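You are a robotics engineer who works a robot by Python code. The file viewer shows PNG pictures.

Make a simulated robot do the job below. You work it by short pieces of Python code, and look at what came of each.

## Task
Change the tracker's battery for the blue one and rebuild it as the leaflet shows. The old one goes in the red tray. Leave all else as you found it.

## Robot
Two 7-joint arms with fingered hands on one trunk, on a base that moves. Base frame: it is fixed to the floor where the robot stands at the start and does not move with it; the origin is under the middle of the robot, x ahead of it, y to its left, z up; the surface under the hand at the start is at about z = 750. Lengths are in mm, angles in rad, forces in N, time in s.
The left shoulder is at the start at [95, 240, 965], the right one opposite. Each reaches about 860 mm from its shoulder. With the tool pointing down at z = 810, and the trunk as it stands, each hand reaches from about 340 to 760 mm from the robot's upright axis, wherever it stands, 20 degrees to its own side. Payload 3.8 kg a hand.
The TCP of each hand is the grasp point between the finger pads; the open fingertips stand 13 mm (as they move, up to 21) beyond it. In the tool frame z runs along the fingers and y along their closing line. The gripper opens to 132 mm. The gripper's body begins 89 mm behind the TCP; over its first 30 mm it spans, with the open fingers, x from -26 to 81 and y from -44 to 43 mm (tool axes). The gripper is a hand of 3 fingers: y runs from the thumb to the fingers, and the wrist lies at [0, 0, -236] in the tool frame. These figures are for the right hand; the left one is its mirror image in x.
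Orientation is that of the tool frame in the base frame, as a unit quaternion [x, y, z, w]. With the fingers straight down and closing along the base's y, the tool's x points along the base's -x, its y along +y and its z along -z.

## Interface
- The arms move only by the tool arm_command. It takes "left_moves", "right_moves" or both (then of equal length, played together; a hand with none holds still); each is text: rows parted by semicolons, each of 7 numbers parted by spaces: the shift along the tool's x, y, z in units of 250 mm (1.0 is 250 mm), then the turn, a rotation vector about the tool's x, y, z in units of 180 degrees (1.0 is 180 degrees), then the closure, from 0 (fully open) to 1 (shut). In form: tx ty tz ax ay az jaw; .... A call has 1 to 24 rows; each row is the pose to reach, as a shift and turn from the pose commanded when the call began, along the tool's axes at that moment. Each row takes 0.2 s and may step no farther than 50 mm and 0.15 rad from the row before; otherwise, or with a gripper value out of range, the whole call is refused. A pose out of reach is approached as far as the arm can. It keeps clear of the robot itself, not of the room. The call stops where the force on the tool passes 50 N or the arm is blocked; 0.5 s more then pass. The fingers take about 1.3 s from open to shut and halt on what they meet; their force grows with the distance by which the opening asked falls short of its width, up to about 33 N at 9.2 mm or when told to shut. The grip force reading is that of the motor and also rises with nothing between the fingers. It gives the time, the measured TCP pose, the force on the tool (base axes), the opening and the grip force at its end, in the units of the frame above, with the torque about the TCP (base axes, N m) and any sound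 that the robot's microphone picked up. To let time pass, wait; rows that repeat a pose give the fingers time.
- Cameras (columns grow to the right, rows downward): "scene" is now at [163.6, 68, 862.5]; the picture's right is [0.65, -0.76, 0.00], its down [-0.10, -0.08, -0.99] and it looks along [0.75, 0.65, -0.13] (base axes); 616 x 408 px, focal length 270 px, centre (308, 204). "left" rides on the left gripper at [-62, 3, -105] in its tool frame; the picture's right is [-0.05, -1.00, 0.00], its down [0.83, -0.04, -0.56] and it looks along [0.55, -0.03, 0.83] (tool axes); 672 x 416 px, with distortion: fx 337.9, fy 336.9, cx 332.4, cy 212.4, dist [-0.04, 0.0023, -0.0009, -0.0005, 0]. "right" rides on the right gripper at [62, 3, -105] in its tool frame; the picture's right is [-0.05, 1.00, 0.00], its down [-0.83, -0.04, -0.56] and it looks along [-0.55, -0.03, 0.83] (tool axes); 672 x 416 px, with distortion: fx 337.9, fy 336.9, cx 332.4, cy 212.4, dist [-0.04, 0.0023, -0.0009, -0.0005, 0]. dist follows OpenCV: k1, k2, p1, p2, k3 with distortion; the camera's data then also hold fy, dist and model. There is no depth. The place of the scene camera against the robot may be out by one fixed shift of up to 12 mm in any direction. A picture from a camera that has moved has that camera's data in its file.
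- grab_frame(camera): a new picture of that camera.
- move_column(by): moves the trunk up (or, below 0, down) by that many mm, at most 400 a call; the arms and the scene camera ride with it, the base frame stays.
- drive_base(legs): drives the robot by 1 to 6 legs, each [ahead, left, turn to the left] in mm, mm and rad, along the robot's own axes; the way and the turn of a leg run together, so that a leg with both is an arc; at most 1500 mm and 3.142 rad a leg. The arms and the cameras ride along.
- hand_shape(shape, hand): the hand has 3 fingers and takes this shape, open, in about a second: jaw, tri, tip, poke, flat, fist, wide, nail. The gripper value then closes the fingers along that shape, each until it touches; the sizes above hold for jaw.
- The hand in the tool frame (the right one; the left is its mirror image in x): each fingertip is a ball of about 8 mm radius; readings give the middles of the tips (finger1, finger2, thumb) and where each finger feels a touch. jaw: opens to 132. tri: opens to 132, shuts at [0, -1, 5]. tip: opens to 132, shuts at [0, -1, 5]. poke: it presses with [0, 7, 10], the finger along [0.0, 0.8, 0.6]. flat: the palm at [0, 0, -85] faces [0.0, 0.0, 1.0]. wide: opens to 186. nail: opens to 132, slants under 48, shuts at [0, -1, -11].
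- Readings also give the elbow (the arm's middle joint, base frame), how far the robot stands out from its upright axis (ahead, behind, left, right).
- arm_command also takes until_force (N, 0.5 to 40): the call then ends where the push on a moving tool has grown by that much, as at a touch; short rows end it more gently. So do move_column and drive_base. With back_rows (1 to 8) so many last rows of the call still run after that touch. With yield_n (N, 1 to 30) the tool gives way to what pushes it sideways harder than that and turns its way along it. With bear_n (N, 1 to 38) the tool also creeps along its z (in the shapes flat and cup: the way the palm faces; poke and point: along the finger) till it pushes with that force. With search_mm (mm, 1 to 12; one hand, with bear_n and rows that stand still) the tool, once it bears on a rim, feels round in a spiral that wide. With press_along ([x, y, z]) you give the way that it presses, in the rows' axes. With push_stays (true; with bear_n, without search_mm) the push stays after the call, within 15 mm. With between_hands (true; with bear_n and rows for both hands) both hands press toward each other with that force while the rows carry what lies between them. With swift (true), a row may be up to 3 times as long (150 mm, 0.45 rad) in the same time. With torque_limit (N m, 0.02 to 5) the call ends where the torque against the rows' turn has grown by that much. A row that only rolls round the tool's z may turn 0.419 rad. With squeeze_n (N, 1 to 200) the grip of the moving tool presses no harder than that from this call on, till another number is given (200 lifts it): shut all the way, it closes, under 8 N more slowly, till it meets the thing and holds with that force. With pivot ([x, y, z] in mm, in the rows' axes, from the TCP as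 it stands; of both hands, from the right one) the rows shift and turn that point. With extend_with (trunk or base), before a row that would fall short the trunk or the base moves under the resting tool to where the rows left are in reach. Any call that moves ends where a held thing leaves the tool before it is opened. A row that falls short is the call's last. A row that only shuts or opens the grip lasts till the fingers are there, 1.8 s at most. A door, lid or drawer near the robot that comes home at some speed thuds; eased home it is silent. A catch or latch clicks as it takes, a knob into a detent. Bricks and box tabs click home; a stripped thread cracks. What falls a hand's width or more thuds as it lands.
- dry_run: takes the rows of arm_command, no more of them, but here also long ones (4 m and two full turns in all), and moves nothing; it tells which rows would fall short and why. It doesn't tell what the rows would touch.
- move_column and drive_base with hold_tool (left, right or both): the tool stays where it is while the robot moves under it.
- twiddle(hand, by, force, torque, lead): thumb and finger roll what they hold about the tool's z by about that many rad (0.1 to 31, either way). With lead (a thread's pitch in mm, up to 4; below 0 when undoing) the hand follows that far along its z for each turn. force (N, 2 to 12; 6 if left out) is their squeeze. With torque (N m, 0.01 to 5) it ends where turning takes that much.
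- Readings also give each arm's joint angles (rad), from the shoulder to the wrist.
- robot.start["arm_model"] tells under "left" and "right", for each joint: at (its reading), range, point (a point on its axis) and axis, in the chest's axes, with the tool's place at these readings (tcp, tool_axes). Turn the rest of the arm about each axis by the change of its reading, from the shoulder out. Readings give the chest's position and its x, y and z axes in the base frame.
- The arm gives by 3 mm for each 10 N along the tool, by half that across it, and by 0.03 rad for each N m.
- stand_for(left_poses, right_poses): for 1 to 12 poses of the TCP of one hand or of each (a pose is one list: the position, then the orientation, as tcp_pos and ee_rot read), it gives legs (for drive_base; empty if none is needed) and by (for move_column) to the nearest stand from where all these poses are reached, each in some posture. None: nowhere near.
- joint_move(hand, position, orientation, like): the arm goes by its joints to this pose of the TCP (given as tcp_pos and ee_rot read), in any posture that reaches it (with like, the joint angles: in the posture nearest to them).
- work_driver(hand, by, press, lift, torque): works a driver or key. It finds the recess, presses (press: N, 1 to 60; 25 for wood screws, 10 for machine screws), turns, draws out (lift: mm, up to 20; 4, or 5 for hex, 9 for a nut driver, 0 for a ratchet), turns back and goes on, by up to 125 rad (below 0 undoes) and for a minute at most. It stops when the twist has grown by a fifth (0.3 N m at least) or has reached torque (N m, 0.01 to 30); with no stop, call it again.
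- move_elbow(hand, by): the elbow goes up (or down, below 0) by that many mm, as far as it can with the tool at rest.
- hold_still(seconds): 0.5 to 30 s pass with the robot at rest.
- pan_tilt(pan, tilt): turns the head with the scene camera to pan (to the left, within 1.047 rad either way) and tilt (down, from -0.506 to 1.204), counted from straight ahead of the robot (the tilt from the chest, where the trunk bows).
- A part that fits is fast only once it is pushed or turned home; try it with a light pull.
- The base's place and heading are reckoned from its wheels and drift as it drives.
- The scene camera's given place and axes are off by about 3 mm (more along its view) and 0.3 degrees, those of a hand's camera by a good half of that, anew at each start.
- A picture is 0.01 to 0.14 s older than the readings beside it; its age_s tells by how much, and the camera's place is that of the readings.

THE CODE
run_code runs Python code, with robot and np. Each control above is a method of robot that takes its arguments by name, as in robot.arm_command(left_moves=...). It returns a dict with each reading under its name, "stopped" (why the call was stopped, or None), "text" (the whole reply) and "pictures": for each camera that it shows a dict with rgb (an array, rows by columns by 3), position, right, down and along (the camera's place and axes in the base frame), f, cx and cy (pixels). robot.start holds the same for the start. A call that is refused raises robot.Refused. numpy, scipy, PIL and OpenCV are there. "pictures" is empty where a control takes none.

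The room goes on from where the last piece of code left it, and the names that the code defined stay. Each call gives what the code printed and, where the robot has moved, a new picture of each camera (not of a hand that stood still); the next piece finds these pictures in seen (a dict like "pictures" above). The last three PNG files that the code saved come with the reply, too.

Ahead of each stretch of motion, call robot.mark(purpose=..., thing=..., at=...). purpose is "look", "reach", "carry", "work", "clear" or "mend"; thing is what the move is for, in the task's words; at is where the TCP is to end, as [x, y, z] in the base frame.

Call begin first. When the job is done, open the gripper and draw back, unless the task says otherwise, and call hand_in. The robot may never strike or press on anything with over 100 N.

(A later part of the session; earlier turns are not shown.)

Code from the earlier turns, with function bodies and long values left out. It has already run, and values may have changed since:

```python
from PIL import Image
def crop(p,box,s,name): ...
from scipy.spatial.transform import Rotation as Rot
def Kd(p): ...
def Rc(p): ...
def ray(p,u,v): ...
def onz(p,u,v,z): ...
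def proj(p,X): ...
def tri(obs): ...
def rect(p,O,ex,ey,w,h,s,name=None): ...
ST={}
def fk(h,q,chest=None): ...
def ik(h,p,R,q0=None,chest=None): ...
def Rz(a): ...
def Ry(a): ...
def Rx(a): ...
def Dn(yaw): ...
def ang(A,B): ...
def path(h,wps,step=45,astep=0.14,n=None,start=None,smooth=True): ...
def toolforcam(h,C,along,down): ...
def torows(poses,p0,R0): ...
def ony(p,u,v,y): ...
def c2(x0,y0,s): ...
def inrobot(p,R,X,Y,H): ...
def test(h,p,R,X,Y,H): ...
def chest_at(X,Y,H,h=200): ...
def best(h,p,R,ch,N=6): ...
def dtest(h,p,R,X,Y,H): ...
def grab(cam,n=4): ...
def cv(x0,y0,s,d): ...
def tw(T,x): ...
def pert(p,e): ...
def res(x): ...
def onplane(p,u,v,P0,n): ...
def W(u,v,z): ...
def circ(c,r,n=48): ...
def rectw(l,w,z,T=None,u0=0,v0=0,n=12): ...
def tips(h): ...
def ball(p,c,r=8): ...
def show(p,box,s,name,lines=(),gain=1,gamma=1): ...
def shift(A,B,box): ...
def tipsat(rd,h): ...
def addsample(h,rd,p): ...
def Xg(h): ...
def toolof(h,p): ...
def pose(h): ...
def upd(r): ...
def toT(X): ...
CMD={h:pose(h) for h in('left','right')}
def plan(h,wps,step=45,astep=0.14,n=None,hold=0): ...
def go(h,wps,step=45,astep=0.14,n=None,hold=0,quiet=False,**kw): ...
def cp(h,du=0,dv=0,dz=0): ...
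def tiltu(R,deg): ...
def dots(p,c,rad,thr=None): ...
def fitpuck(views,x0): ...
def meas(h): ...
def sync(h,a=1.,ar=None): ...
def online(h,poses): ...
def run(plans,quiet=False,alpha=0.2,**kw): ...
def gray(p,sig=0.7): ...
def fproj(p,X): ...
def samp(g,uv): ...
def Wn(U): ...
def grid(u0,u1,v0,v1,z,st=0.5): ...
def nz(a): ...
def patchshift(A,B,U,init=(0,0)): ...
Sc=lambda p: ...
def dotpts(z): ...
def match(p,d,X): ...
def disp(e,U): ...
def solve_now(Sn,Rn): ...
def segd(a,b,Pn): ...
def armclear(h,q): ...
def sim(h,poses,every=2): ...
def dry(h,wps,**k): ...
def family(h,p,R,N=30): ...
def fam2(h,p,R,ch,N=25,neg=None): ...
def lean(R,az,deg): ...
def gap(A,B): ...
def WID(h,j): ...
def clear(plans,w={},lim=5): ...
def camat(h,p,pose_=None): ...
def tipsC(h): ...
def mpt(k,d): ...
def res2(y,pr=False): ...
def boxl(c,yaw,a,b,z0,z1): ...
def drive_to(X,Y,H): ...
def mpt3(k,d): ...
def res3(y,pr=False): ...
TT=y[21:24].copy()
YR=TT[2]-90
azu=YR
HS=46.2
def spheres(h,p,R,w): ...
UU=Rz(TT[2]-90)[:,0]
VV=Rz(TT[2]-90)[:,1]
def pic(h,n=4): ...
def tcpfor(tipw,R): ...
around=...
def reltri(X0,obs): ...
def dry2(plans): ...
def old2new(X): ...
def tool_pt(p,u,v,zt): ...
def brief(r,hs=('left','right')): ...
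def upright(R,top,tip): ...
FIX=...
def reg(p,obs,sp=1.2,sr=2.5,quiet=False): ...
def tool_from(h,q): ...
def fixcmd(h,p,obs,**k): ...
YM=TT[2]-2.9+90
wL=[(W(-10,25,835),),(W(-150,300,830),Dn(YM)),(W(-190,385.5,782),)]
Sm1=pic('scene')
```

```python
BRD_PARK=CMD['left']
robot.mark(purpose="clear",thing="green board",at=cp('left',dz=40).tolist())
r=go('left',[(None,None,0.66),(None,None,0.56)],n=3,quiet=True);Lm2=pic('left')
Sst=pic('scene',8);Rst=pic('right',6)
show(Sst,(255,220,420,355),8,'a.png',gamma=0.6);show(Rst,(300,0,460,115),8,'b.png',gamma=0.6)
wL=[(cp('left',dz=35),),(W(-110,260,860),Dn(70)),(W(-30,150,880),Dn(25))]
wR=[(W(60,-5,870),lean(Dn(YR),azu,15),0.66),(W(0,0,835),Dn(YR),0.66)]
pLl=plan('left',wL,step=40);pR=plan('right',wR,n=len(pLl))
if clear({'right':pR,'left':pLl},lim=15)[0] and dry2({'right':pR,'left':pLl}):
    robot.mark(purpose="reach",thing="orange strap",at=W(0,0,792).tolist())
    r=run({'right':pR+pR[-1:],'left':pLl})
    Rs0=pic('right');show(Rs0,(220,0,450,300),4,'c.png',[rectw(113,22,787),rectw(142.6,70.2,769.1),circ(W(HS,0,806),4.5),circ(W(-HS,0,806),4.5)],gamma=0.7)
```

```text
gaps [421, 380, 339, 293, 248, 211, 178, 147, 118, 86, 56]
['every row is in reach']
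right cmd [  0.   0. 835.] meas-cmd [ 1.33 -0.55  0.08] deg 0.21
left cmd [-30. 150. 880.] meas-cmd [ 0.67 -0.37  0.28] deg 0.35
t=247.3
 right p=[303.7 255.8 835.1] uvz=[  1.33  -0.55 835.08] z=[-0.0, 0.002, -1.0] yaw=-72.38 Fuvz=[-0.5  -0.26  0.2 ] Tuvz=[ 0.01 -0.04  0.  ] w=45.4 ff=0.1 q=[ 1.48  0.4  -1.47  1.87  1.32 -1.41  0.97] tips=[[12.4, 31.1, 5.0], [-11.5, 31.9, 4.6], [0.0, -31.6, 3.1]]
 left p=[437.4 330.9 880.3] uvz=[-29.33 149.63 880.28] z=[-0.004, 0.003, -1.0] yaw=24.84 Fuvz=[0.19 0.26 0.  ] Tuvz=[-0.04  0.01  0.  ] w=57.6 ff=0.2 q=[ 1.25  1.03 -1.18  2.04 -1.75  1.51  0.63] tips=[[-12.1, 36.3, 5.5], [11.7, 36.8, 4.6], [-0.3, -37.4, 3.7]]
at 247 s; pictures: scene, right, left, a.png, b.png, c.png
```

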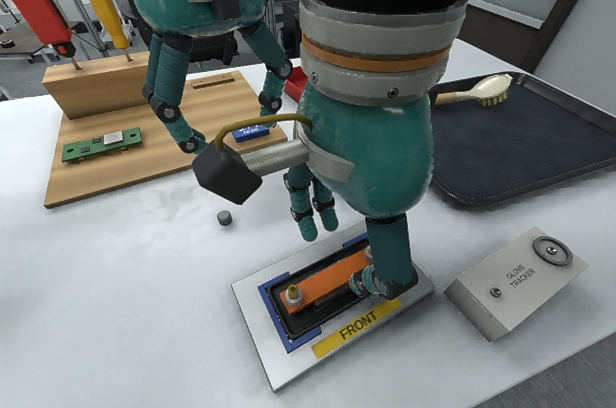

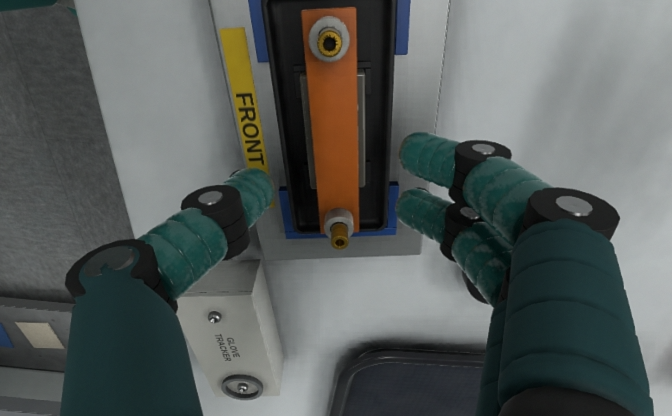

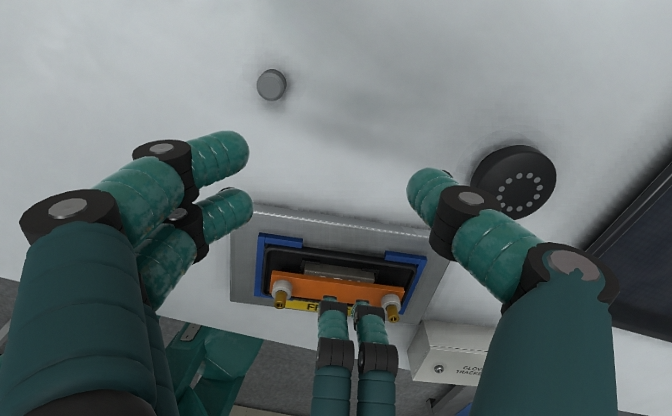

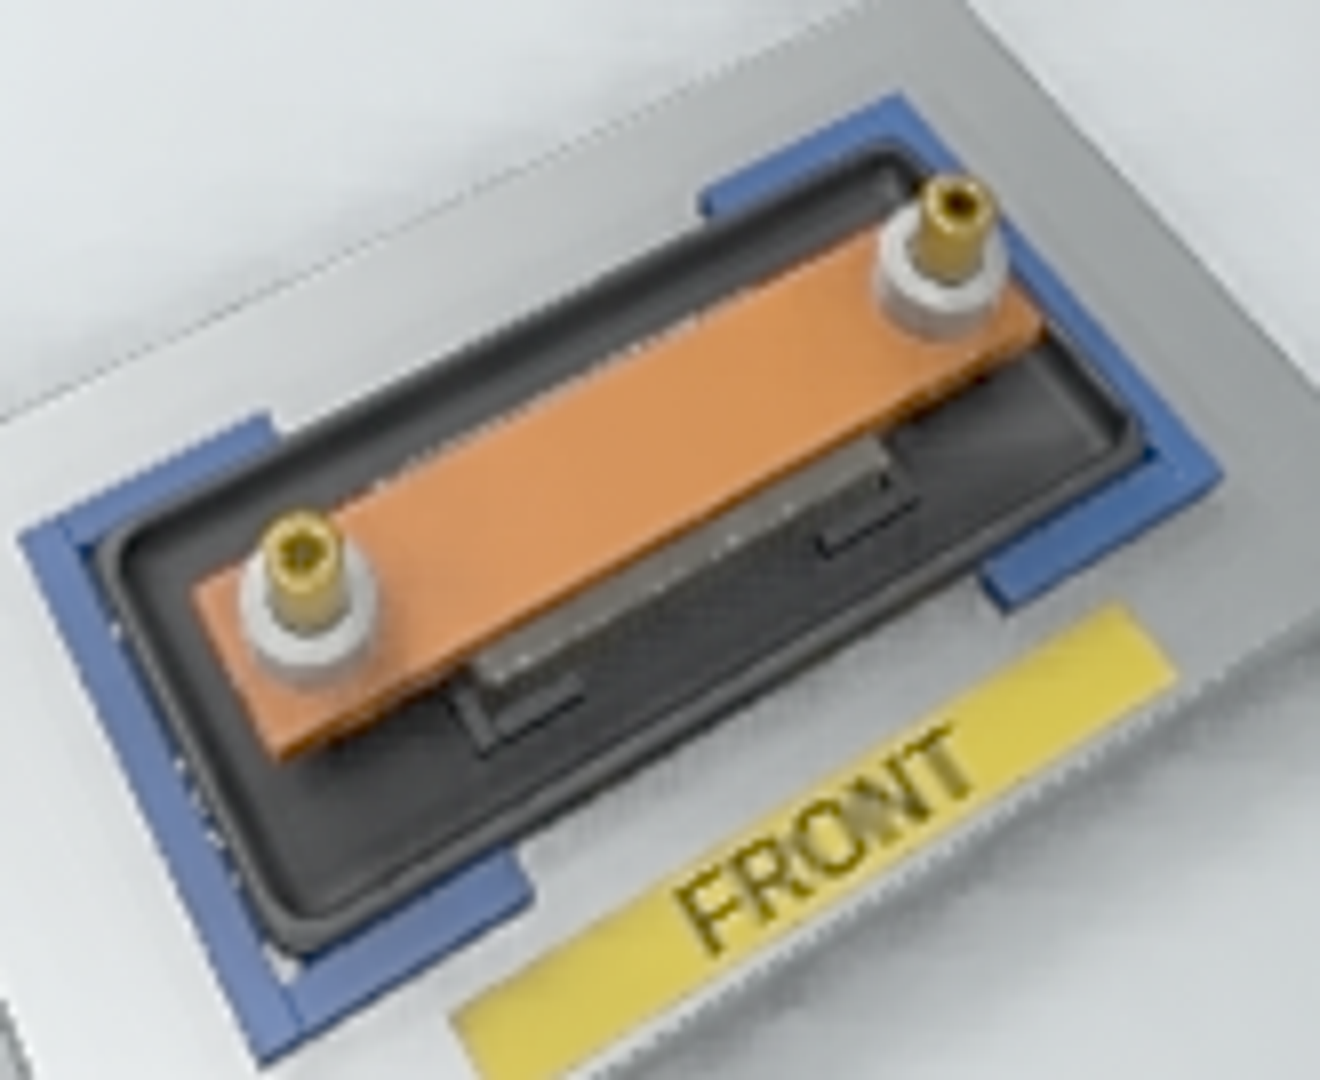

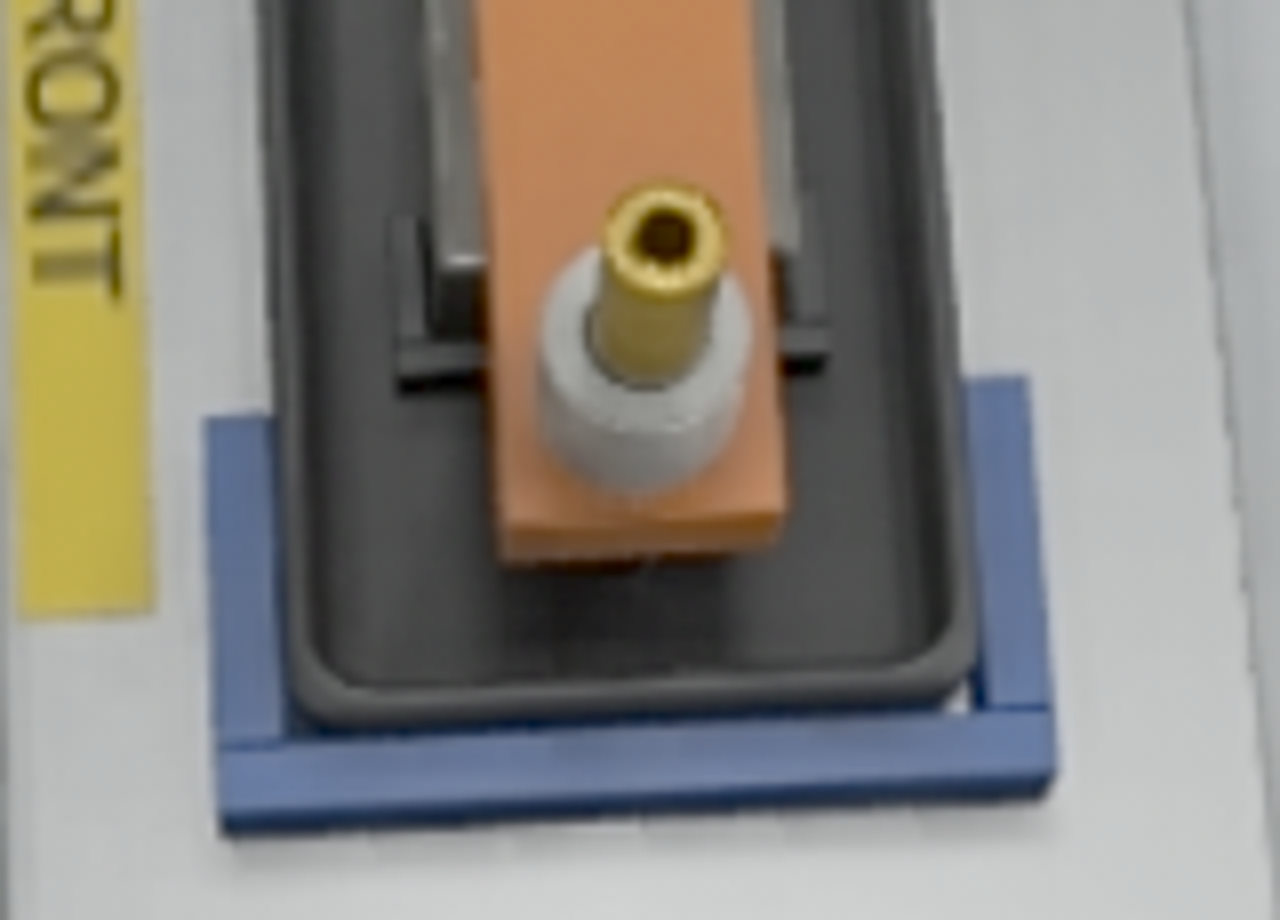

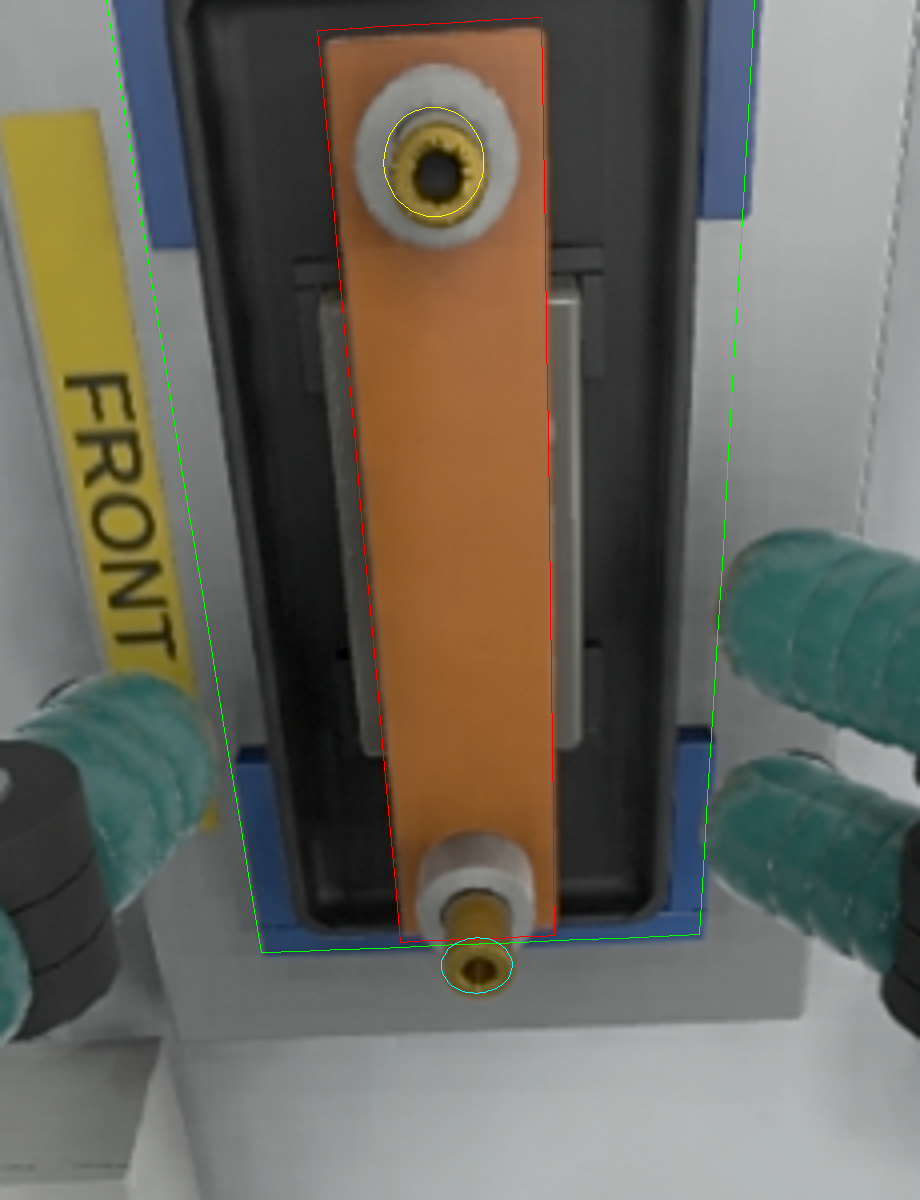

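```python
a=c2(255,220,8);b=c2(300,0,8);c=c2(220,0,4)
FIX.update(blFRi=(40.5,-35.1,769.1))
Sr=reg(Sst,dict(blFL=a(260,1062),blBL=a(19,537),blFR=a(1224,471),blBR=a(899,92),lbBL=a(449,1021),lbBR=a(1118,603),lbFR=a(1180,675)))
Rr=reg(Rst,dict(blFR=b(221,815),blBR=b(1058,770),lbFR=b(19,620),lbBR=b(155,612),plFR=(301.3,138),plBR=(459.6,130.7)))
Rq=reg(Rs0,dict(blFR=c(262,952),blBR=c(701,936),lbBL=c(100,110),lbFL=c(1,117),plBR=c(804,1018),plFR=c(183,1042)),sp=2)
def T3(n,obs):
    X,e=tri(obs);print(n,toT(X),np.abs(e).max());return toT(X)
T3('postR',[(Sr,*a(958,202)),(Rr,*b(664,237)),(Rq,*c(478,970))]);T3('postL',[(Sr,*a(301,550)),(Rq,*c(439,175))])
T3('strap FR top',[(Sr,*a(1047,320)),(Rr,*b(498,525))]);T3('strap FL top',[(Sr,*a(272,745)),(Rq,*c(326,42))]);T3('strap BL top',[(Sr,*a(190,588)),(Rq,*c(546,29))])
T3('bat FR top',[(Sr,*a(893,466)),(Rr,*b(440,262)),(Rq,*c(364,756))]);T3('bat FL top',[(Sr,*a(487,684)),(Rq,*c(320,293))])
T3('pocket FR top',[(Sr,*a(917,500)),(Rr,*b(397,370))]);T3('pocket FL top',[(Sr,*a(486,752)),(Rq,*c(294,262))])
T3('spacerR top',[(Sr,*a(940,258)),(Rr,*b(646,335))]);T3('spacerL top',[(Sr,*a(307,606)),(Rq,*c(437,157))])
for uv in[(498,525),(500,563),(785,510)]: print([toT(onplane(Rr,*b(*uv),W(u,0,0),UU)) for u in(55.5,56.5)])
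print('bat back',toT(onz(Rq,*c(581,290),781)),toT(onz(Rq,*c(581,748),781)),toT(onz(Rq,*c(320,293),781)),toT(onz(Rq,*c(364,756),781)))
Lst=pic('left',6);show(Lst,(240,220,440,330),7,'a.png',gamma=0.65)
```

```text
reg [-0.01 -0.13  0.54  0.04  0.03  0.96] cam shift uvz [ 0.21  0.39 -0.32] max px 0.53
reg [-0.72  0.54 -1.62 -1.02  0.09 -0.69] cam shift uvz [ 0.69 -0.69  1.57] max px 0.74
reg [-0.65  0.06 -1.28  2.23 -0.96 -2.33] cam shift uvz [-0.7  -0.62  1.1 ] max px 1.44
postR [ 46.35  -0.45 806.18] 0.3
postL [-46.22  -0.45 807.22] 0.0
strap FR top [ 56.39 -11.84 785.71] 0.2
strap FL top [-56.53 -11.22 787.63] 0.1
strap BL top [-56.56  10.58 786.24] 0.2
bat FR top [ 29.3  -15.45 779.15] 0.7
bat FL top [-30.91 -15.   780.36] 1.3
pocket FR top [ 32.86 -18.66 770.18] 0.1
pocket FL top [-32.85 -18.78 770.06] 0.8
spacerR top [ 45.91  -0.5  793.57] 0.0
spacerL top [-46.26  -0.77 792.63] 0.4
[array([ 55.5 , -11.81, 784.09]), array([ 56.5 , -11.95, 785.84])]
[array([ 55.5 , -11.34, 778.24]), array([ 56.5 , -11.49, 780.05])]
[array([ 55.5 ,  10.96, 784.24]), array([ 56.5 ,  10.62, 785.99])]
bat back [-30.47  14.42 781.  ] [ 28.69  14.48 781.  ] [-31.61 -14.91 781.  ] [ 28.47 -15.09 781.  ]
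at 247 s; pictures: a.png
```

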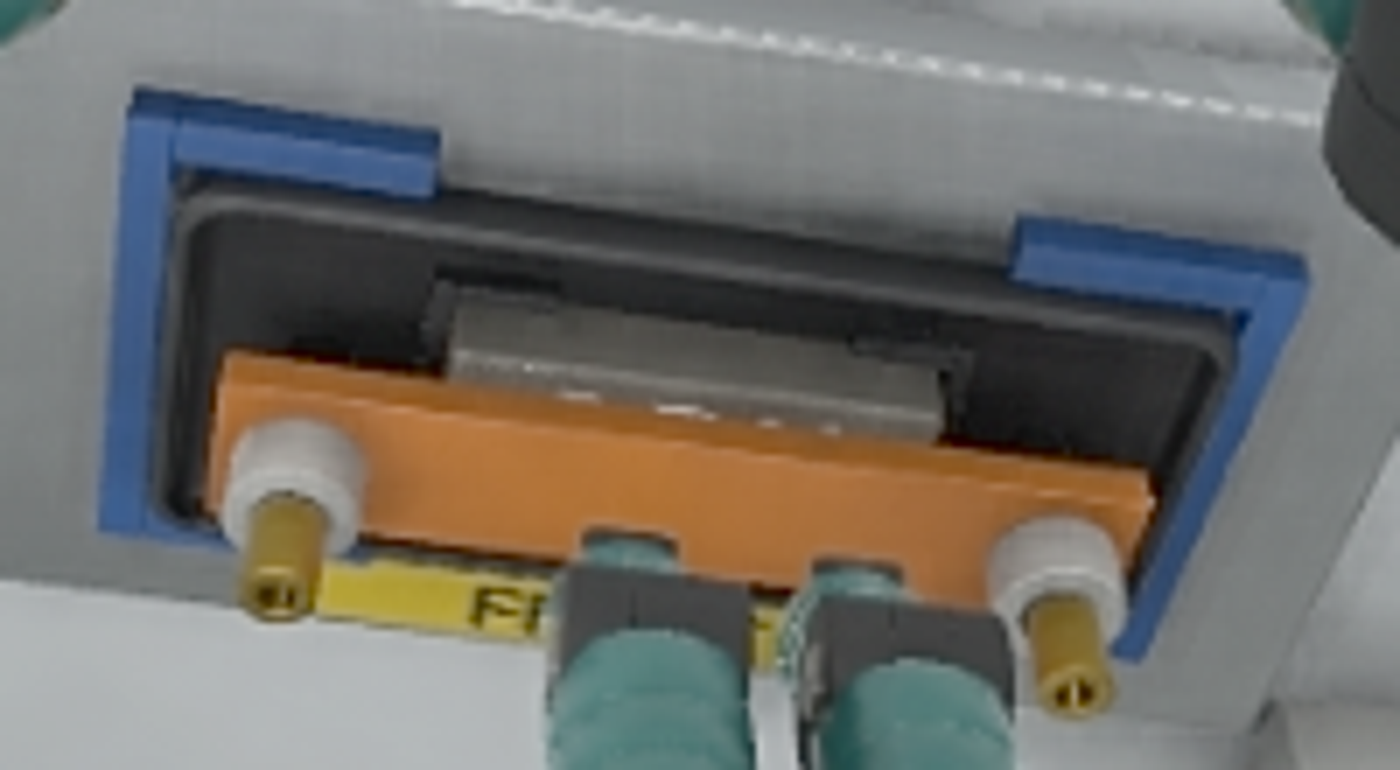

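```python
import inspect
R0=pic('right');L0=pic('left');S0=pic('scene')
Image.fromarray(R0['rgb']).resize((1344,832),Image.BICUBIC).save('a.png')
around(L0,W(0,0,785),110,5,'b.png')
around(S0,W(0,0,785),70,8,'c.png')
print(FIX)
print({k:ST[k] for k in ST if 'finger' in k or 'opening' in k})
```

```text
b.png (np.int64(225), np.int64(181), np.int64(445), np.int64(401)) 5
c.png (np.int64(264), np.int64(205), np.int64(404), np.int64(345)) 8
{'blFL': (-71.3, -35.1, 769.1), 'blBL': (-71.3, 35.1, 769.1), 'blFR': (71.3, -35.1, 769.1), 'blBR': (71.3, 35.1, 769.1), 'lbFL': (-50.1, -52.3, 762.8), 'lbBL': (-50.1, -40.8, 762.8), 'lbFR': (50.1, -52.3, 762.8), 'lbBR': (50.1, -40.8, 762.8), 'plFL': (-94.45, -54.35, 762.8), 'plBL': (-94.45, 54.35, 762.8), 'plFR': (94.45, -54.35, 762.8), 'plBR': (94.45, 54.35, 762.8), 'poL': (-46.2, 0, 806), 'poR': (46.2, 0, 806), 'blFRi': (40.5, -35.1, 769.1)}
{'left_finger_force': 0.2, 'left_fingertips': [[-12.1, 36.3, 5.5], [11.7, 36.8, 4.6], [-0.3, -37.4, 3.7]], 'right_finger_force': 0.1, 'right_fingertips': [[12.4, 31.1, 5.0], [-11.5, 31.9, 4.6], [0.0, -31.6, 3.1]]}
at 247 s; pictures: a.png, b.png, c.png
```

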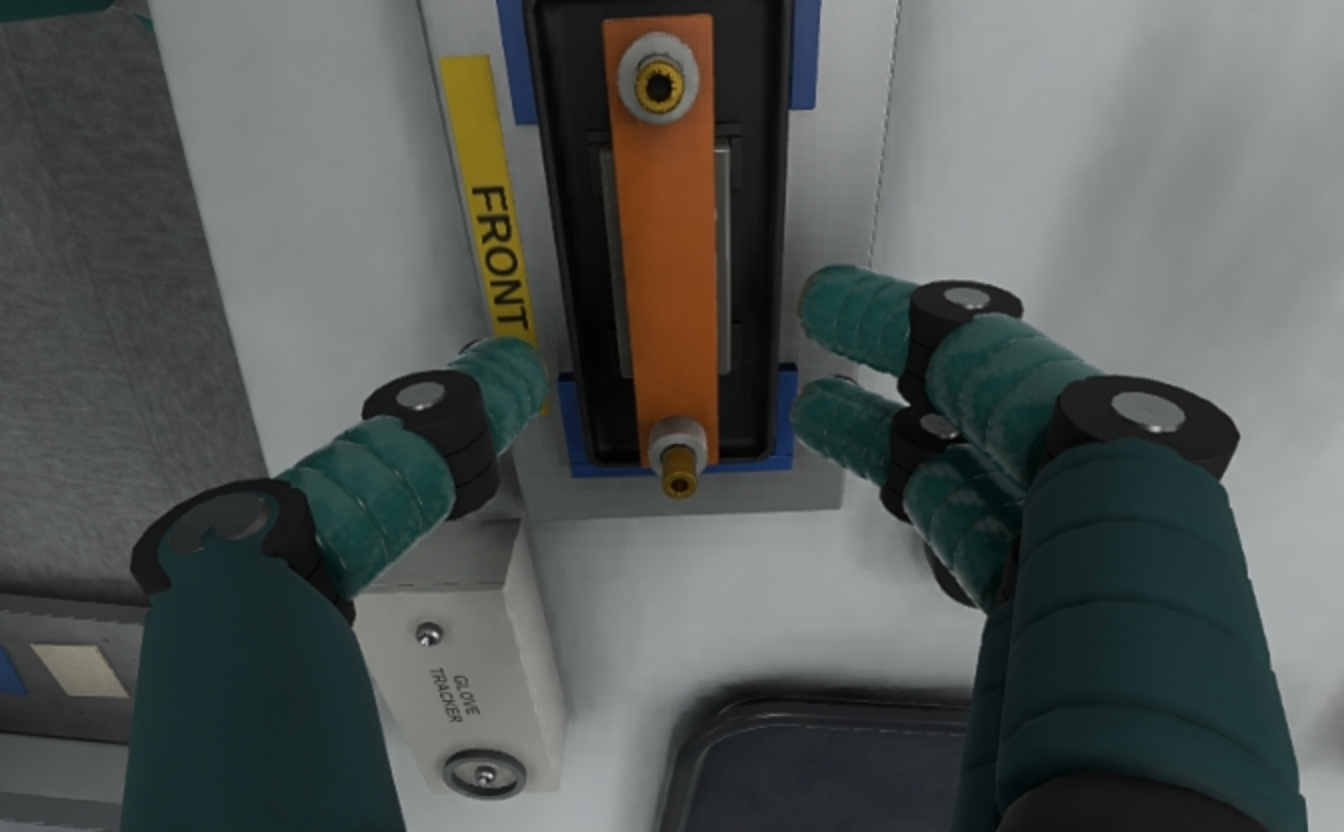

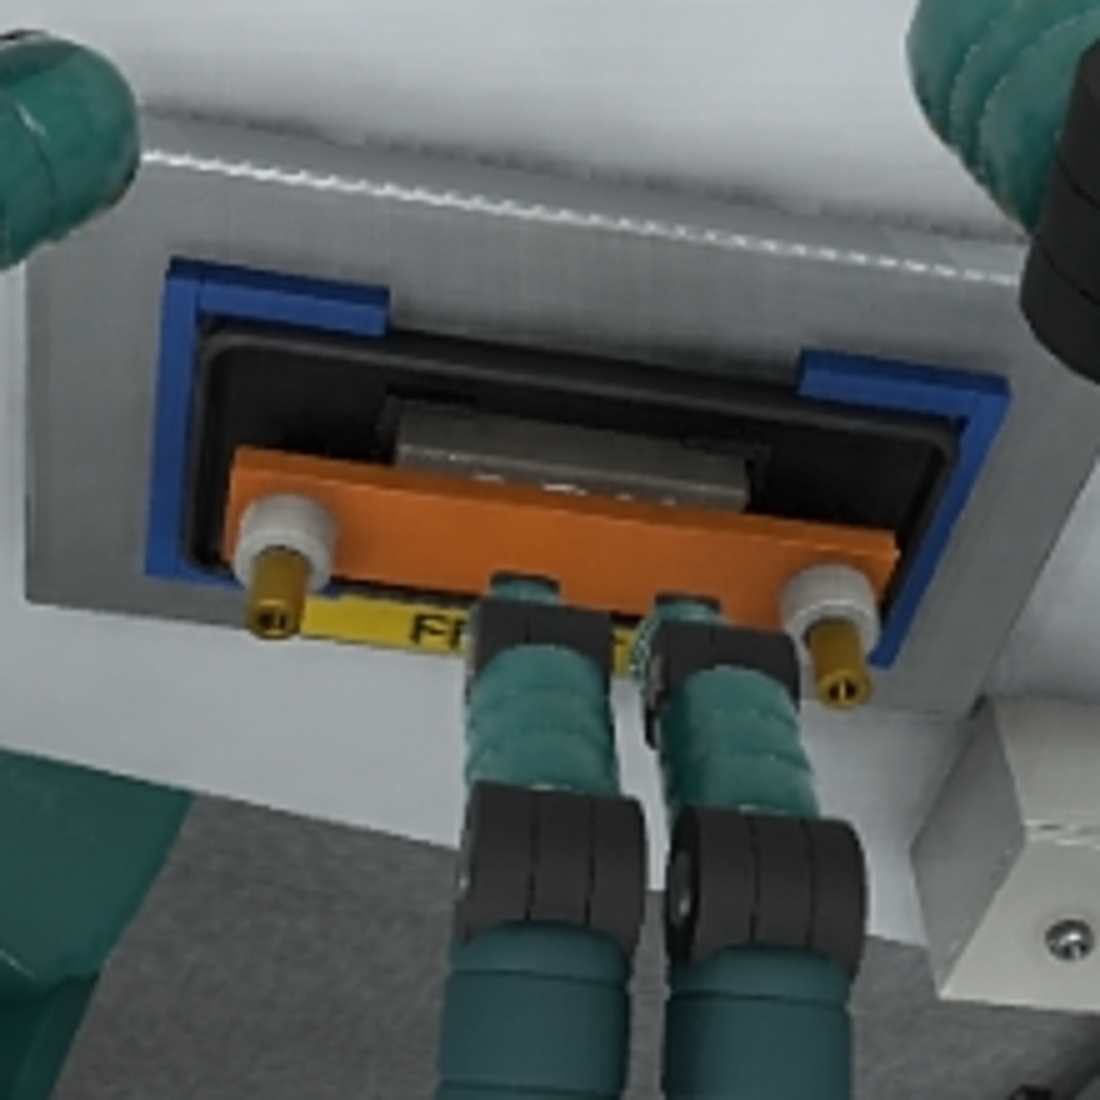

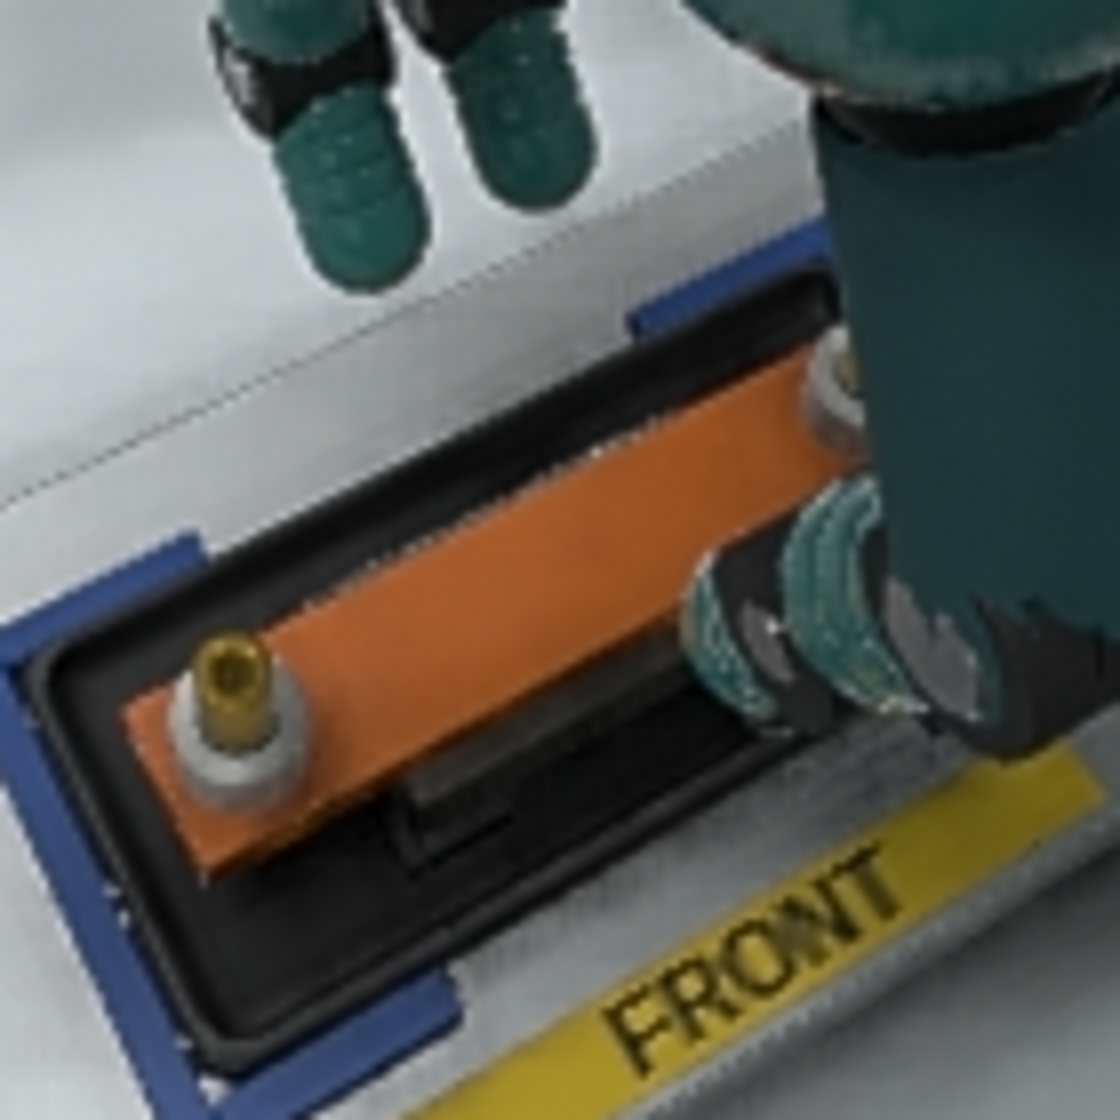

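```python
show(L0,(255,250,335,320),14,'a.png',[],gamma=0.7)
show(L0,(350,262,430,332),14,'b.png',[],gamma=0.7)
show(S0,(270,262,350,342),14,'c.png',[],gamma=0.6)
```

```text
at 247 s; pictures: a.png, b.png, c.png
```

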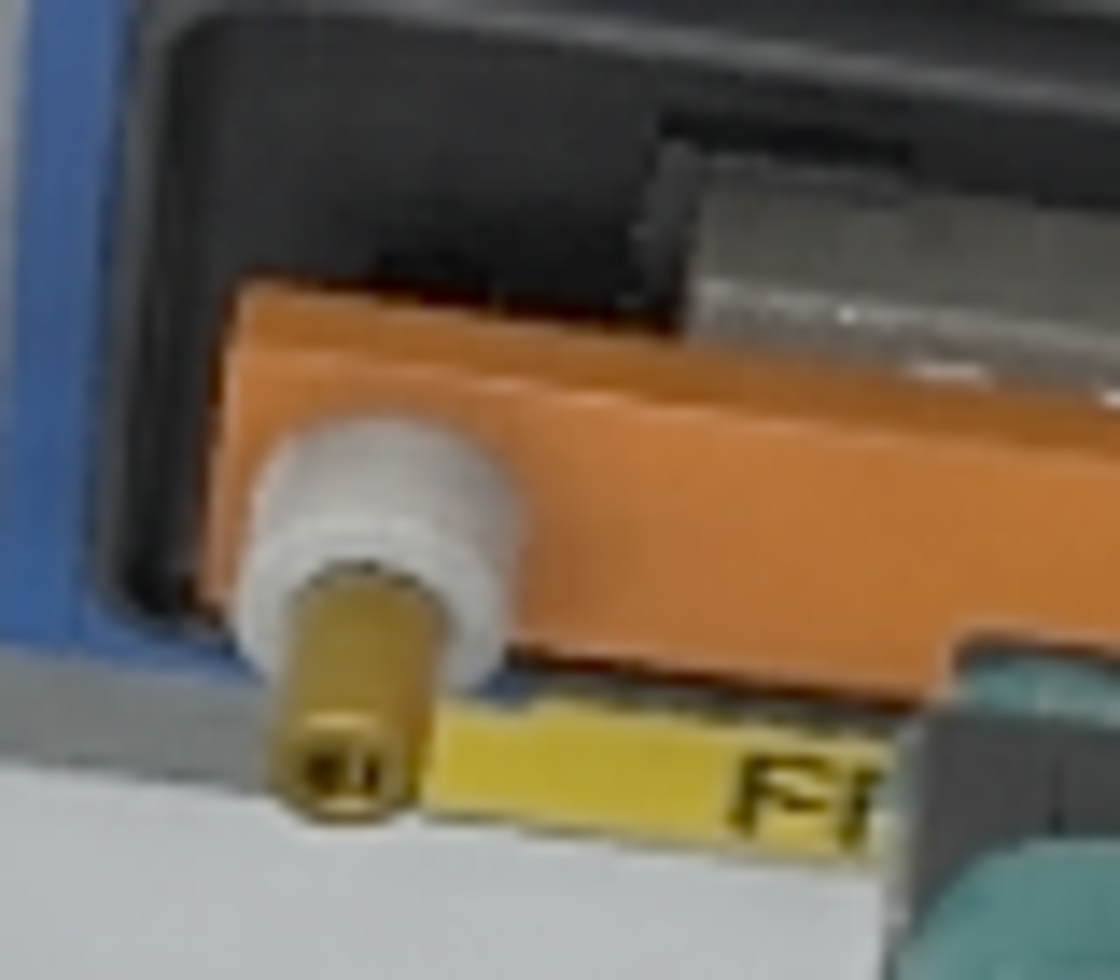

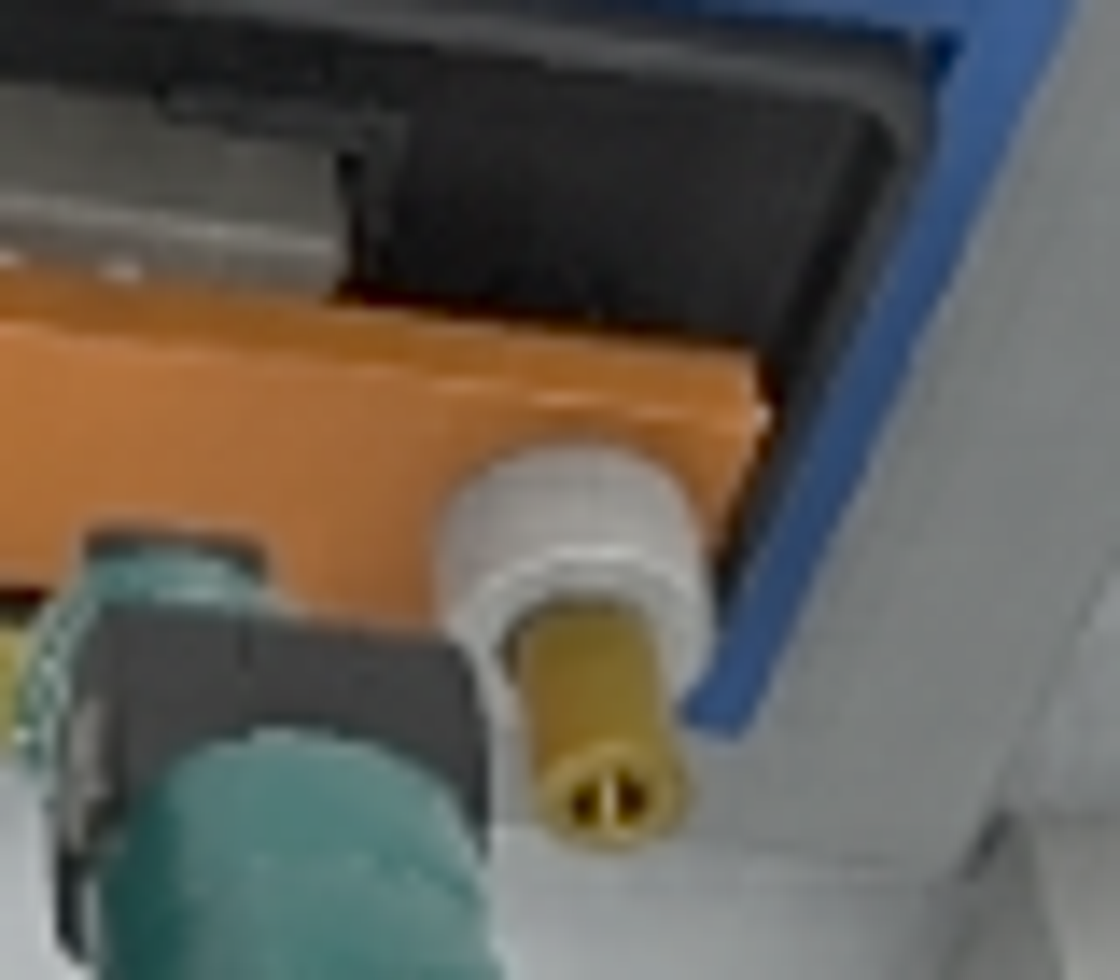

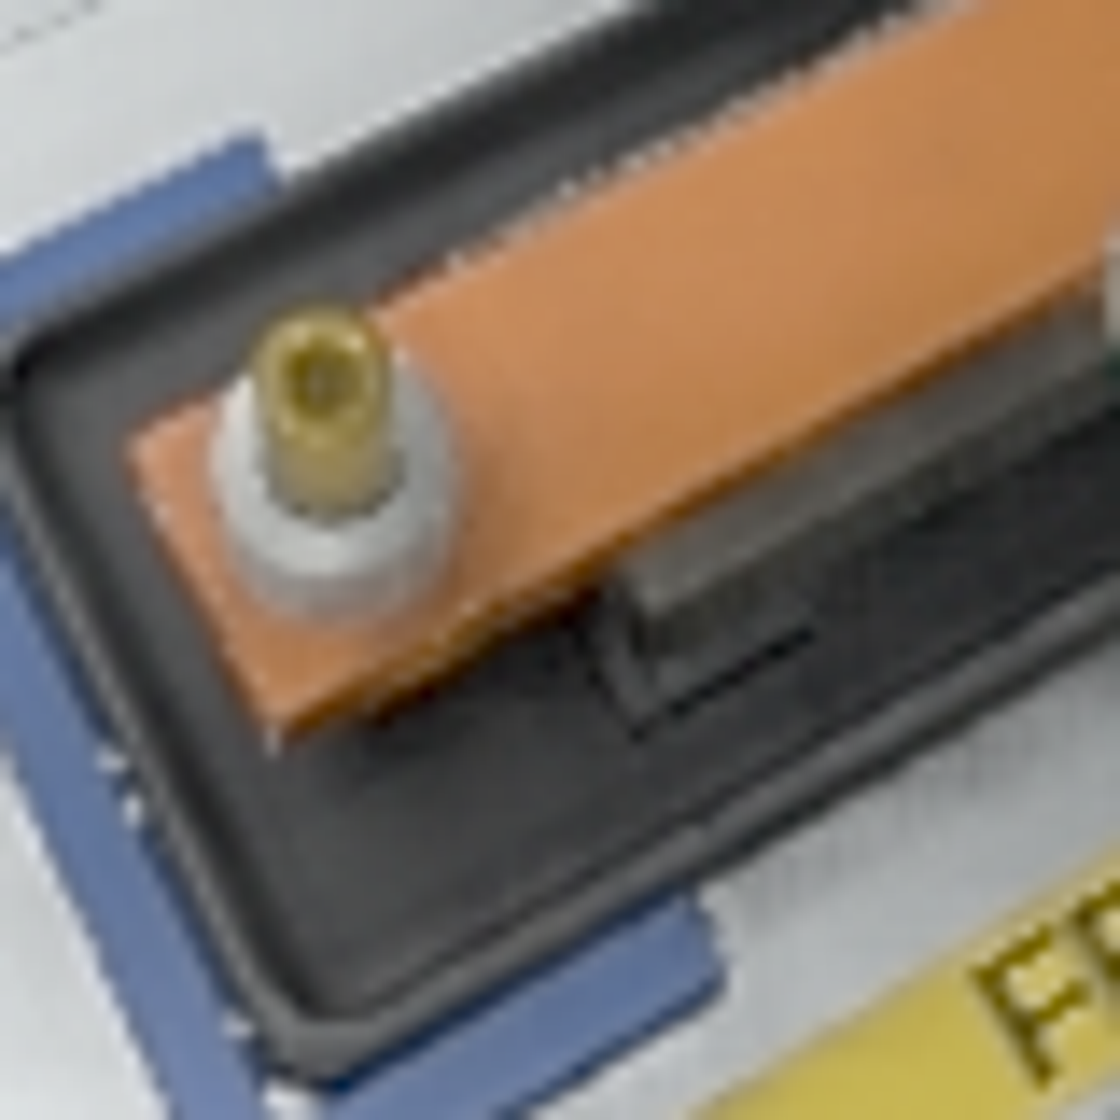

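```python
fa=c2(255,250,14);fb=c2(350,262,14);fc=c2(270,262,14)
fl=c2(225,181,5)
print(toT(L0['position']),toT(S0['position']),toT(R0['position']))
Lq=reg(L0,{'poL':fb(610,795),'poR':fa(340,768),'blBR':fl(168,276),'blBL':fl(1008,396),'blFR':fl(145,575)})
Vv=np.array([VV[0],VV[1],0]) if len(VV)==2 else VV
for nm,uv,v in (('strapR bottom',fa(246,284),10.5),('strapR top',fa(230,345),10.5),('strapL bot',fb(750,352),10.5),('strapL top',fb(764,412),10.5),('spacer bot',fa(385,415),7.6),('spacer top',fa(372,522),7.6),('post at sp',fa(365,565),4.1),('post top',fa(345,715),4.1),('bat top edge',fa(700,287),14.7),('bat top edge',fb(338,248),14.7),('bat bottom',fa(1000,205),14.7)):
    print(nm,toT(onplane(Lq,*uv,W(0,v,0),Vv)))
for nm,uv in (('strap far top R',fa(200,600)),('far top mid',fa(800,680))):
    print(nm,toT(onplane(Lq,*uv,W(0,-11.5,0),Vv)))
```

```text
[-40.35 210.34 985.13] [ -83.19  -96.33 1037.62] [-61.58   2.24 940.5 ]
reg [-144.44  -52.9  -268.72  -21.82  256.17 -218.7 ] cam shift uvz [-176.67  164.64  193.78] max px 138.62
strapR bottom [-85.95  10.5  797.43]
strapR top [-87.25  10.5  807.31]
strapL bot [191.23  10.5  733.99]
strapL top [190.03  10.5  745.62]
spacer bot [-67.46   7.6  807.77]
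spacer top [-68.43   7.6  823.92]
post at sp [-67.61   4.1  826.93]
post top [-69.08   4.1  848.11]
bat top edge [-31.19  14.7  779.71]
bat top edge [114.53  14.7  745.89]
bat bottom [ 11.79  14.7  748.04]
strap far top R [-80.53 -11.5  823.92]
far top mid [ -6.  -11.5 810.5]
at 247 s; pictures: none, as the robot has not moved
```

```python
Lq=reg(L0,{'poR':fb(610,795),'poL':fa(340,768),'blBL':fl(168,276),'blBR':fl(1008,396),'blFL':fl(145,575)})
for nm,uv,v in (('strapL bottom',fa(246,284),10.5),('strapL top',fa(230,345),10.5),('strapR bot',fb(750,352),10.5),('strapR top',fb(764,412),10.5),('spacer bot',fa(385,415),7.6),('spacer top',fa(372,522),7.6),('post at sp',fa(365,565),4.1),('post top',fa(345,715),4.1),('bat top edge',fa(700,287),14.7),('bat top edge',fb(338,248),14.7),('bat bottom',fa(1000,205),14.7)):
    print(nm,toT(onplane(Lq,*uv,W(0,v,0),Vv)))
for nm,uv in (('strap far top R',fa(200,600)),('far top mid',fa(800,680))):
    print(nm,toT(onplane(Lq,*uv,W(0,-11.5,0),Vv)))
```

```text
reg [-1.26 -0.3   0.03  1.78 -1.13 -1.15] cam shift uvz [-1.28  0.01 -0.2 ] max px 0.44
strapL bottom [-56.24  10.5  779.72]
strapL top [-56.41  10.5  784.87]
strapR bot [ 56.25  10.5  779.46]
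strapR top [ 56.25  10.5  784.43]
spacer bot [-46.97   7.6  785.97]
spacer top [-46.67   7.6  794.44]
post at sp [-46.73   4.1  794.52]
post top [-46.43   4.1  805.7 ]
bat top edge [-29.82  14.7  779.27]
bat top edge [ 29.06  14.7  779.42]
bat bottom [-12.01  14.7  768.64]
strap far top R [-56.6  -11.5  784.63]
far top mid [-19.74 -11.5  784.97]
at 247 s; pictures: none, as the robot has not moved
```

```python
U3=np.array([UU[0],UU[1],0]);V3=Vv
RS=Rot.from_rotvec(U3*np.radians(1.5)).as_matrix()@Dn(YR)
pl={'right':plan('right',[(W(0,-0.3,800),RS,0.75),(W(0,-0.3,792.2),RS,0.77)],step=12)}
ok,g=clear(pl)
if ok:
    robot.mark(purpose='reach',thing='orange strap',at=W(0,-0.3,792.2).tolist())
    r=run(pl)
    print(ST['right_fingertips'],[toT(t) for t in tipsC('right')])
    R1=pic('right');L1=pic('left')
    Lq=reg(L1,{'poR':fb(610,795),'poL':fa(340,768),'blBL':fl(168,276),'blBR':fl(1008,396),'blFL':fl(145,575)})
    show(Lq,(290,245,390,325),11,'a.png',[ball(Lq,t) for t in tipsC('right')],gamma=0.7)
    show(R1,(240,130,440,270),6,'b.png',[ball(R1,t) for t in tipsC('right')]+[rectw(112.6,22,784.7,v0=-0.5)],gamma=0.7)
```

```text
gaps [57, 58, 61, 61]
right cmd [ -0.   -0.3 792.2] meas-cmd [0.9  0.67 1.66] deg 0.31
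t=249.3
 right p=[304.5 256.5 793.9] uvz=[  0.9    0.37 793.86] z=[0.003, 0.022, -1.0] yaw=-72.18 Fuvz=[0.75 1.02 0.7 ] Tuvz=[-0.04  0.02  0.  ] w=30.4 ff=0.1 q=[ 1.42  0.38 -1.53  1.83  1.22 -1.35  0.96] tips=[[12.4, 23.5, 4.8], [-11.8, 22.8, 6.0], [0.3, -24.3, 4.2]]
[[12.4, 23.5, 4.8], [-11.8, 22.8, 6.0], [0.3, -24.3, 4.2]] [array([-12.22,  23.45, 788.32]), array([ 11.98,  22.78, 787.12]), array([ -0.11, -24.35, 787.72])]
reg [-1.26 -0.32  0.05  1.79 -1.15 -1.14] cam shift uvz [-1.28  0.01 -0.22] max px 0.44
at 249 s; pictures: scene, right, a.png, b.png
```

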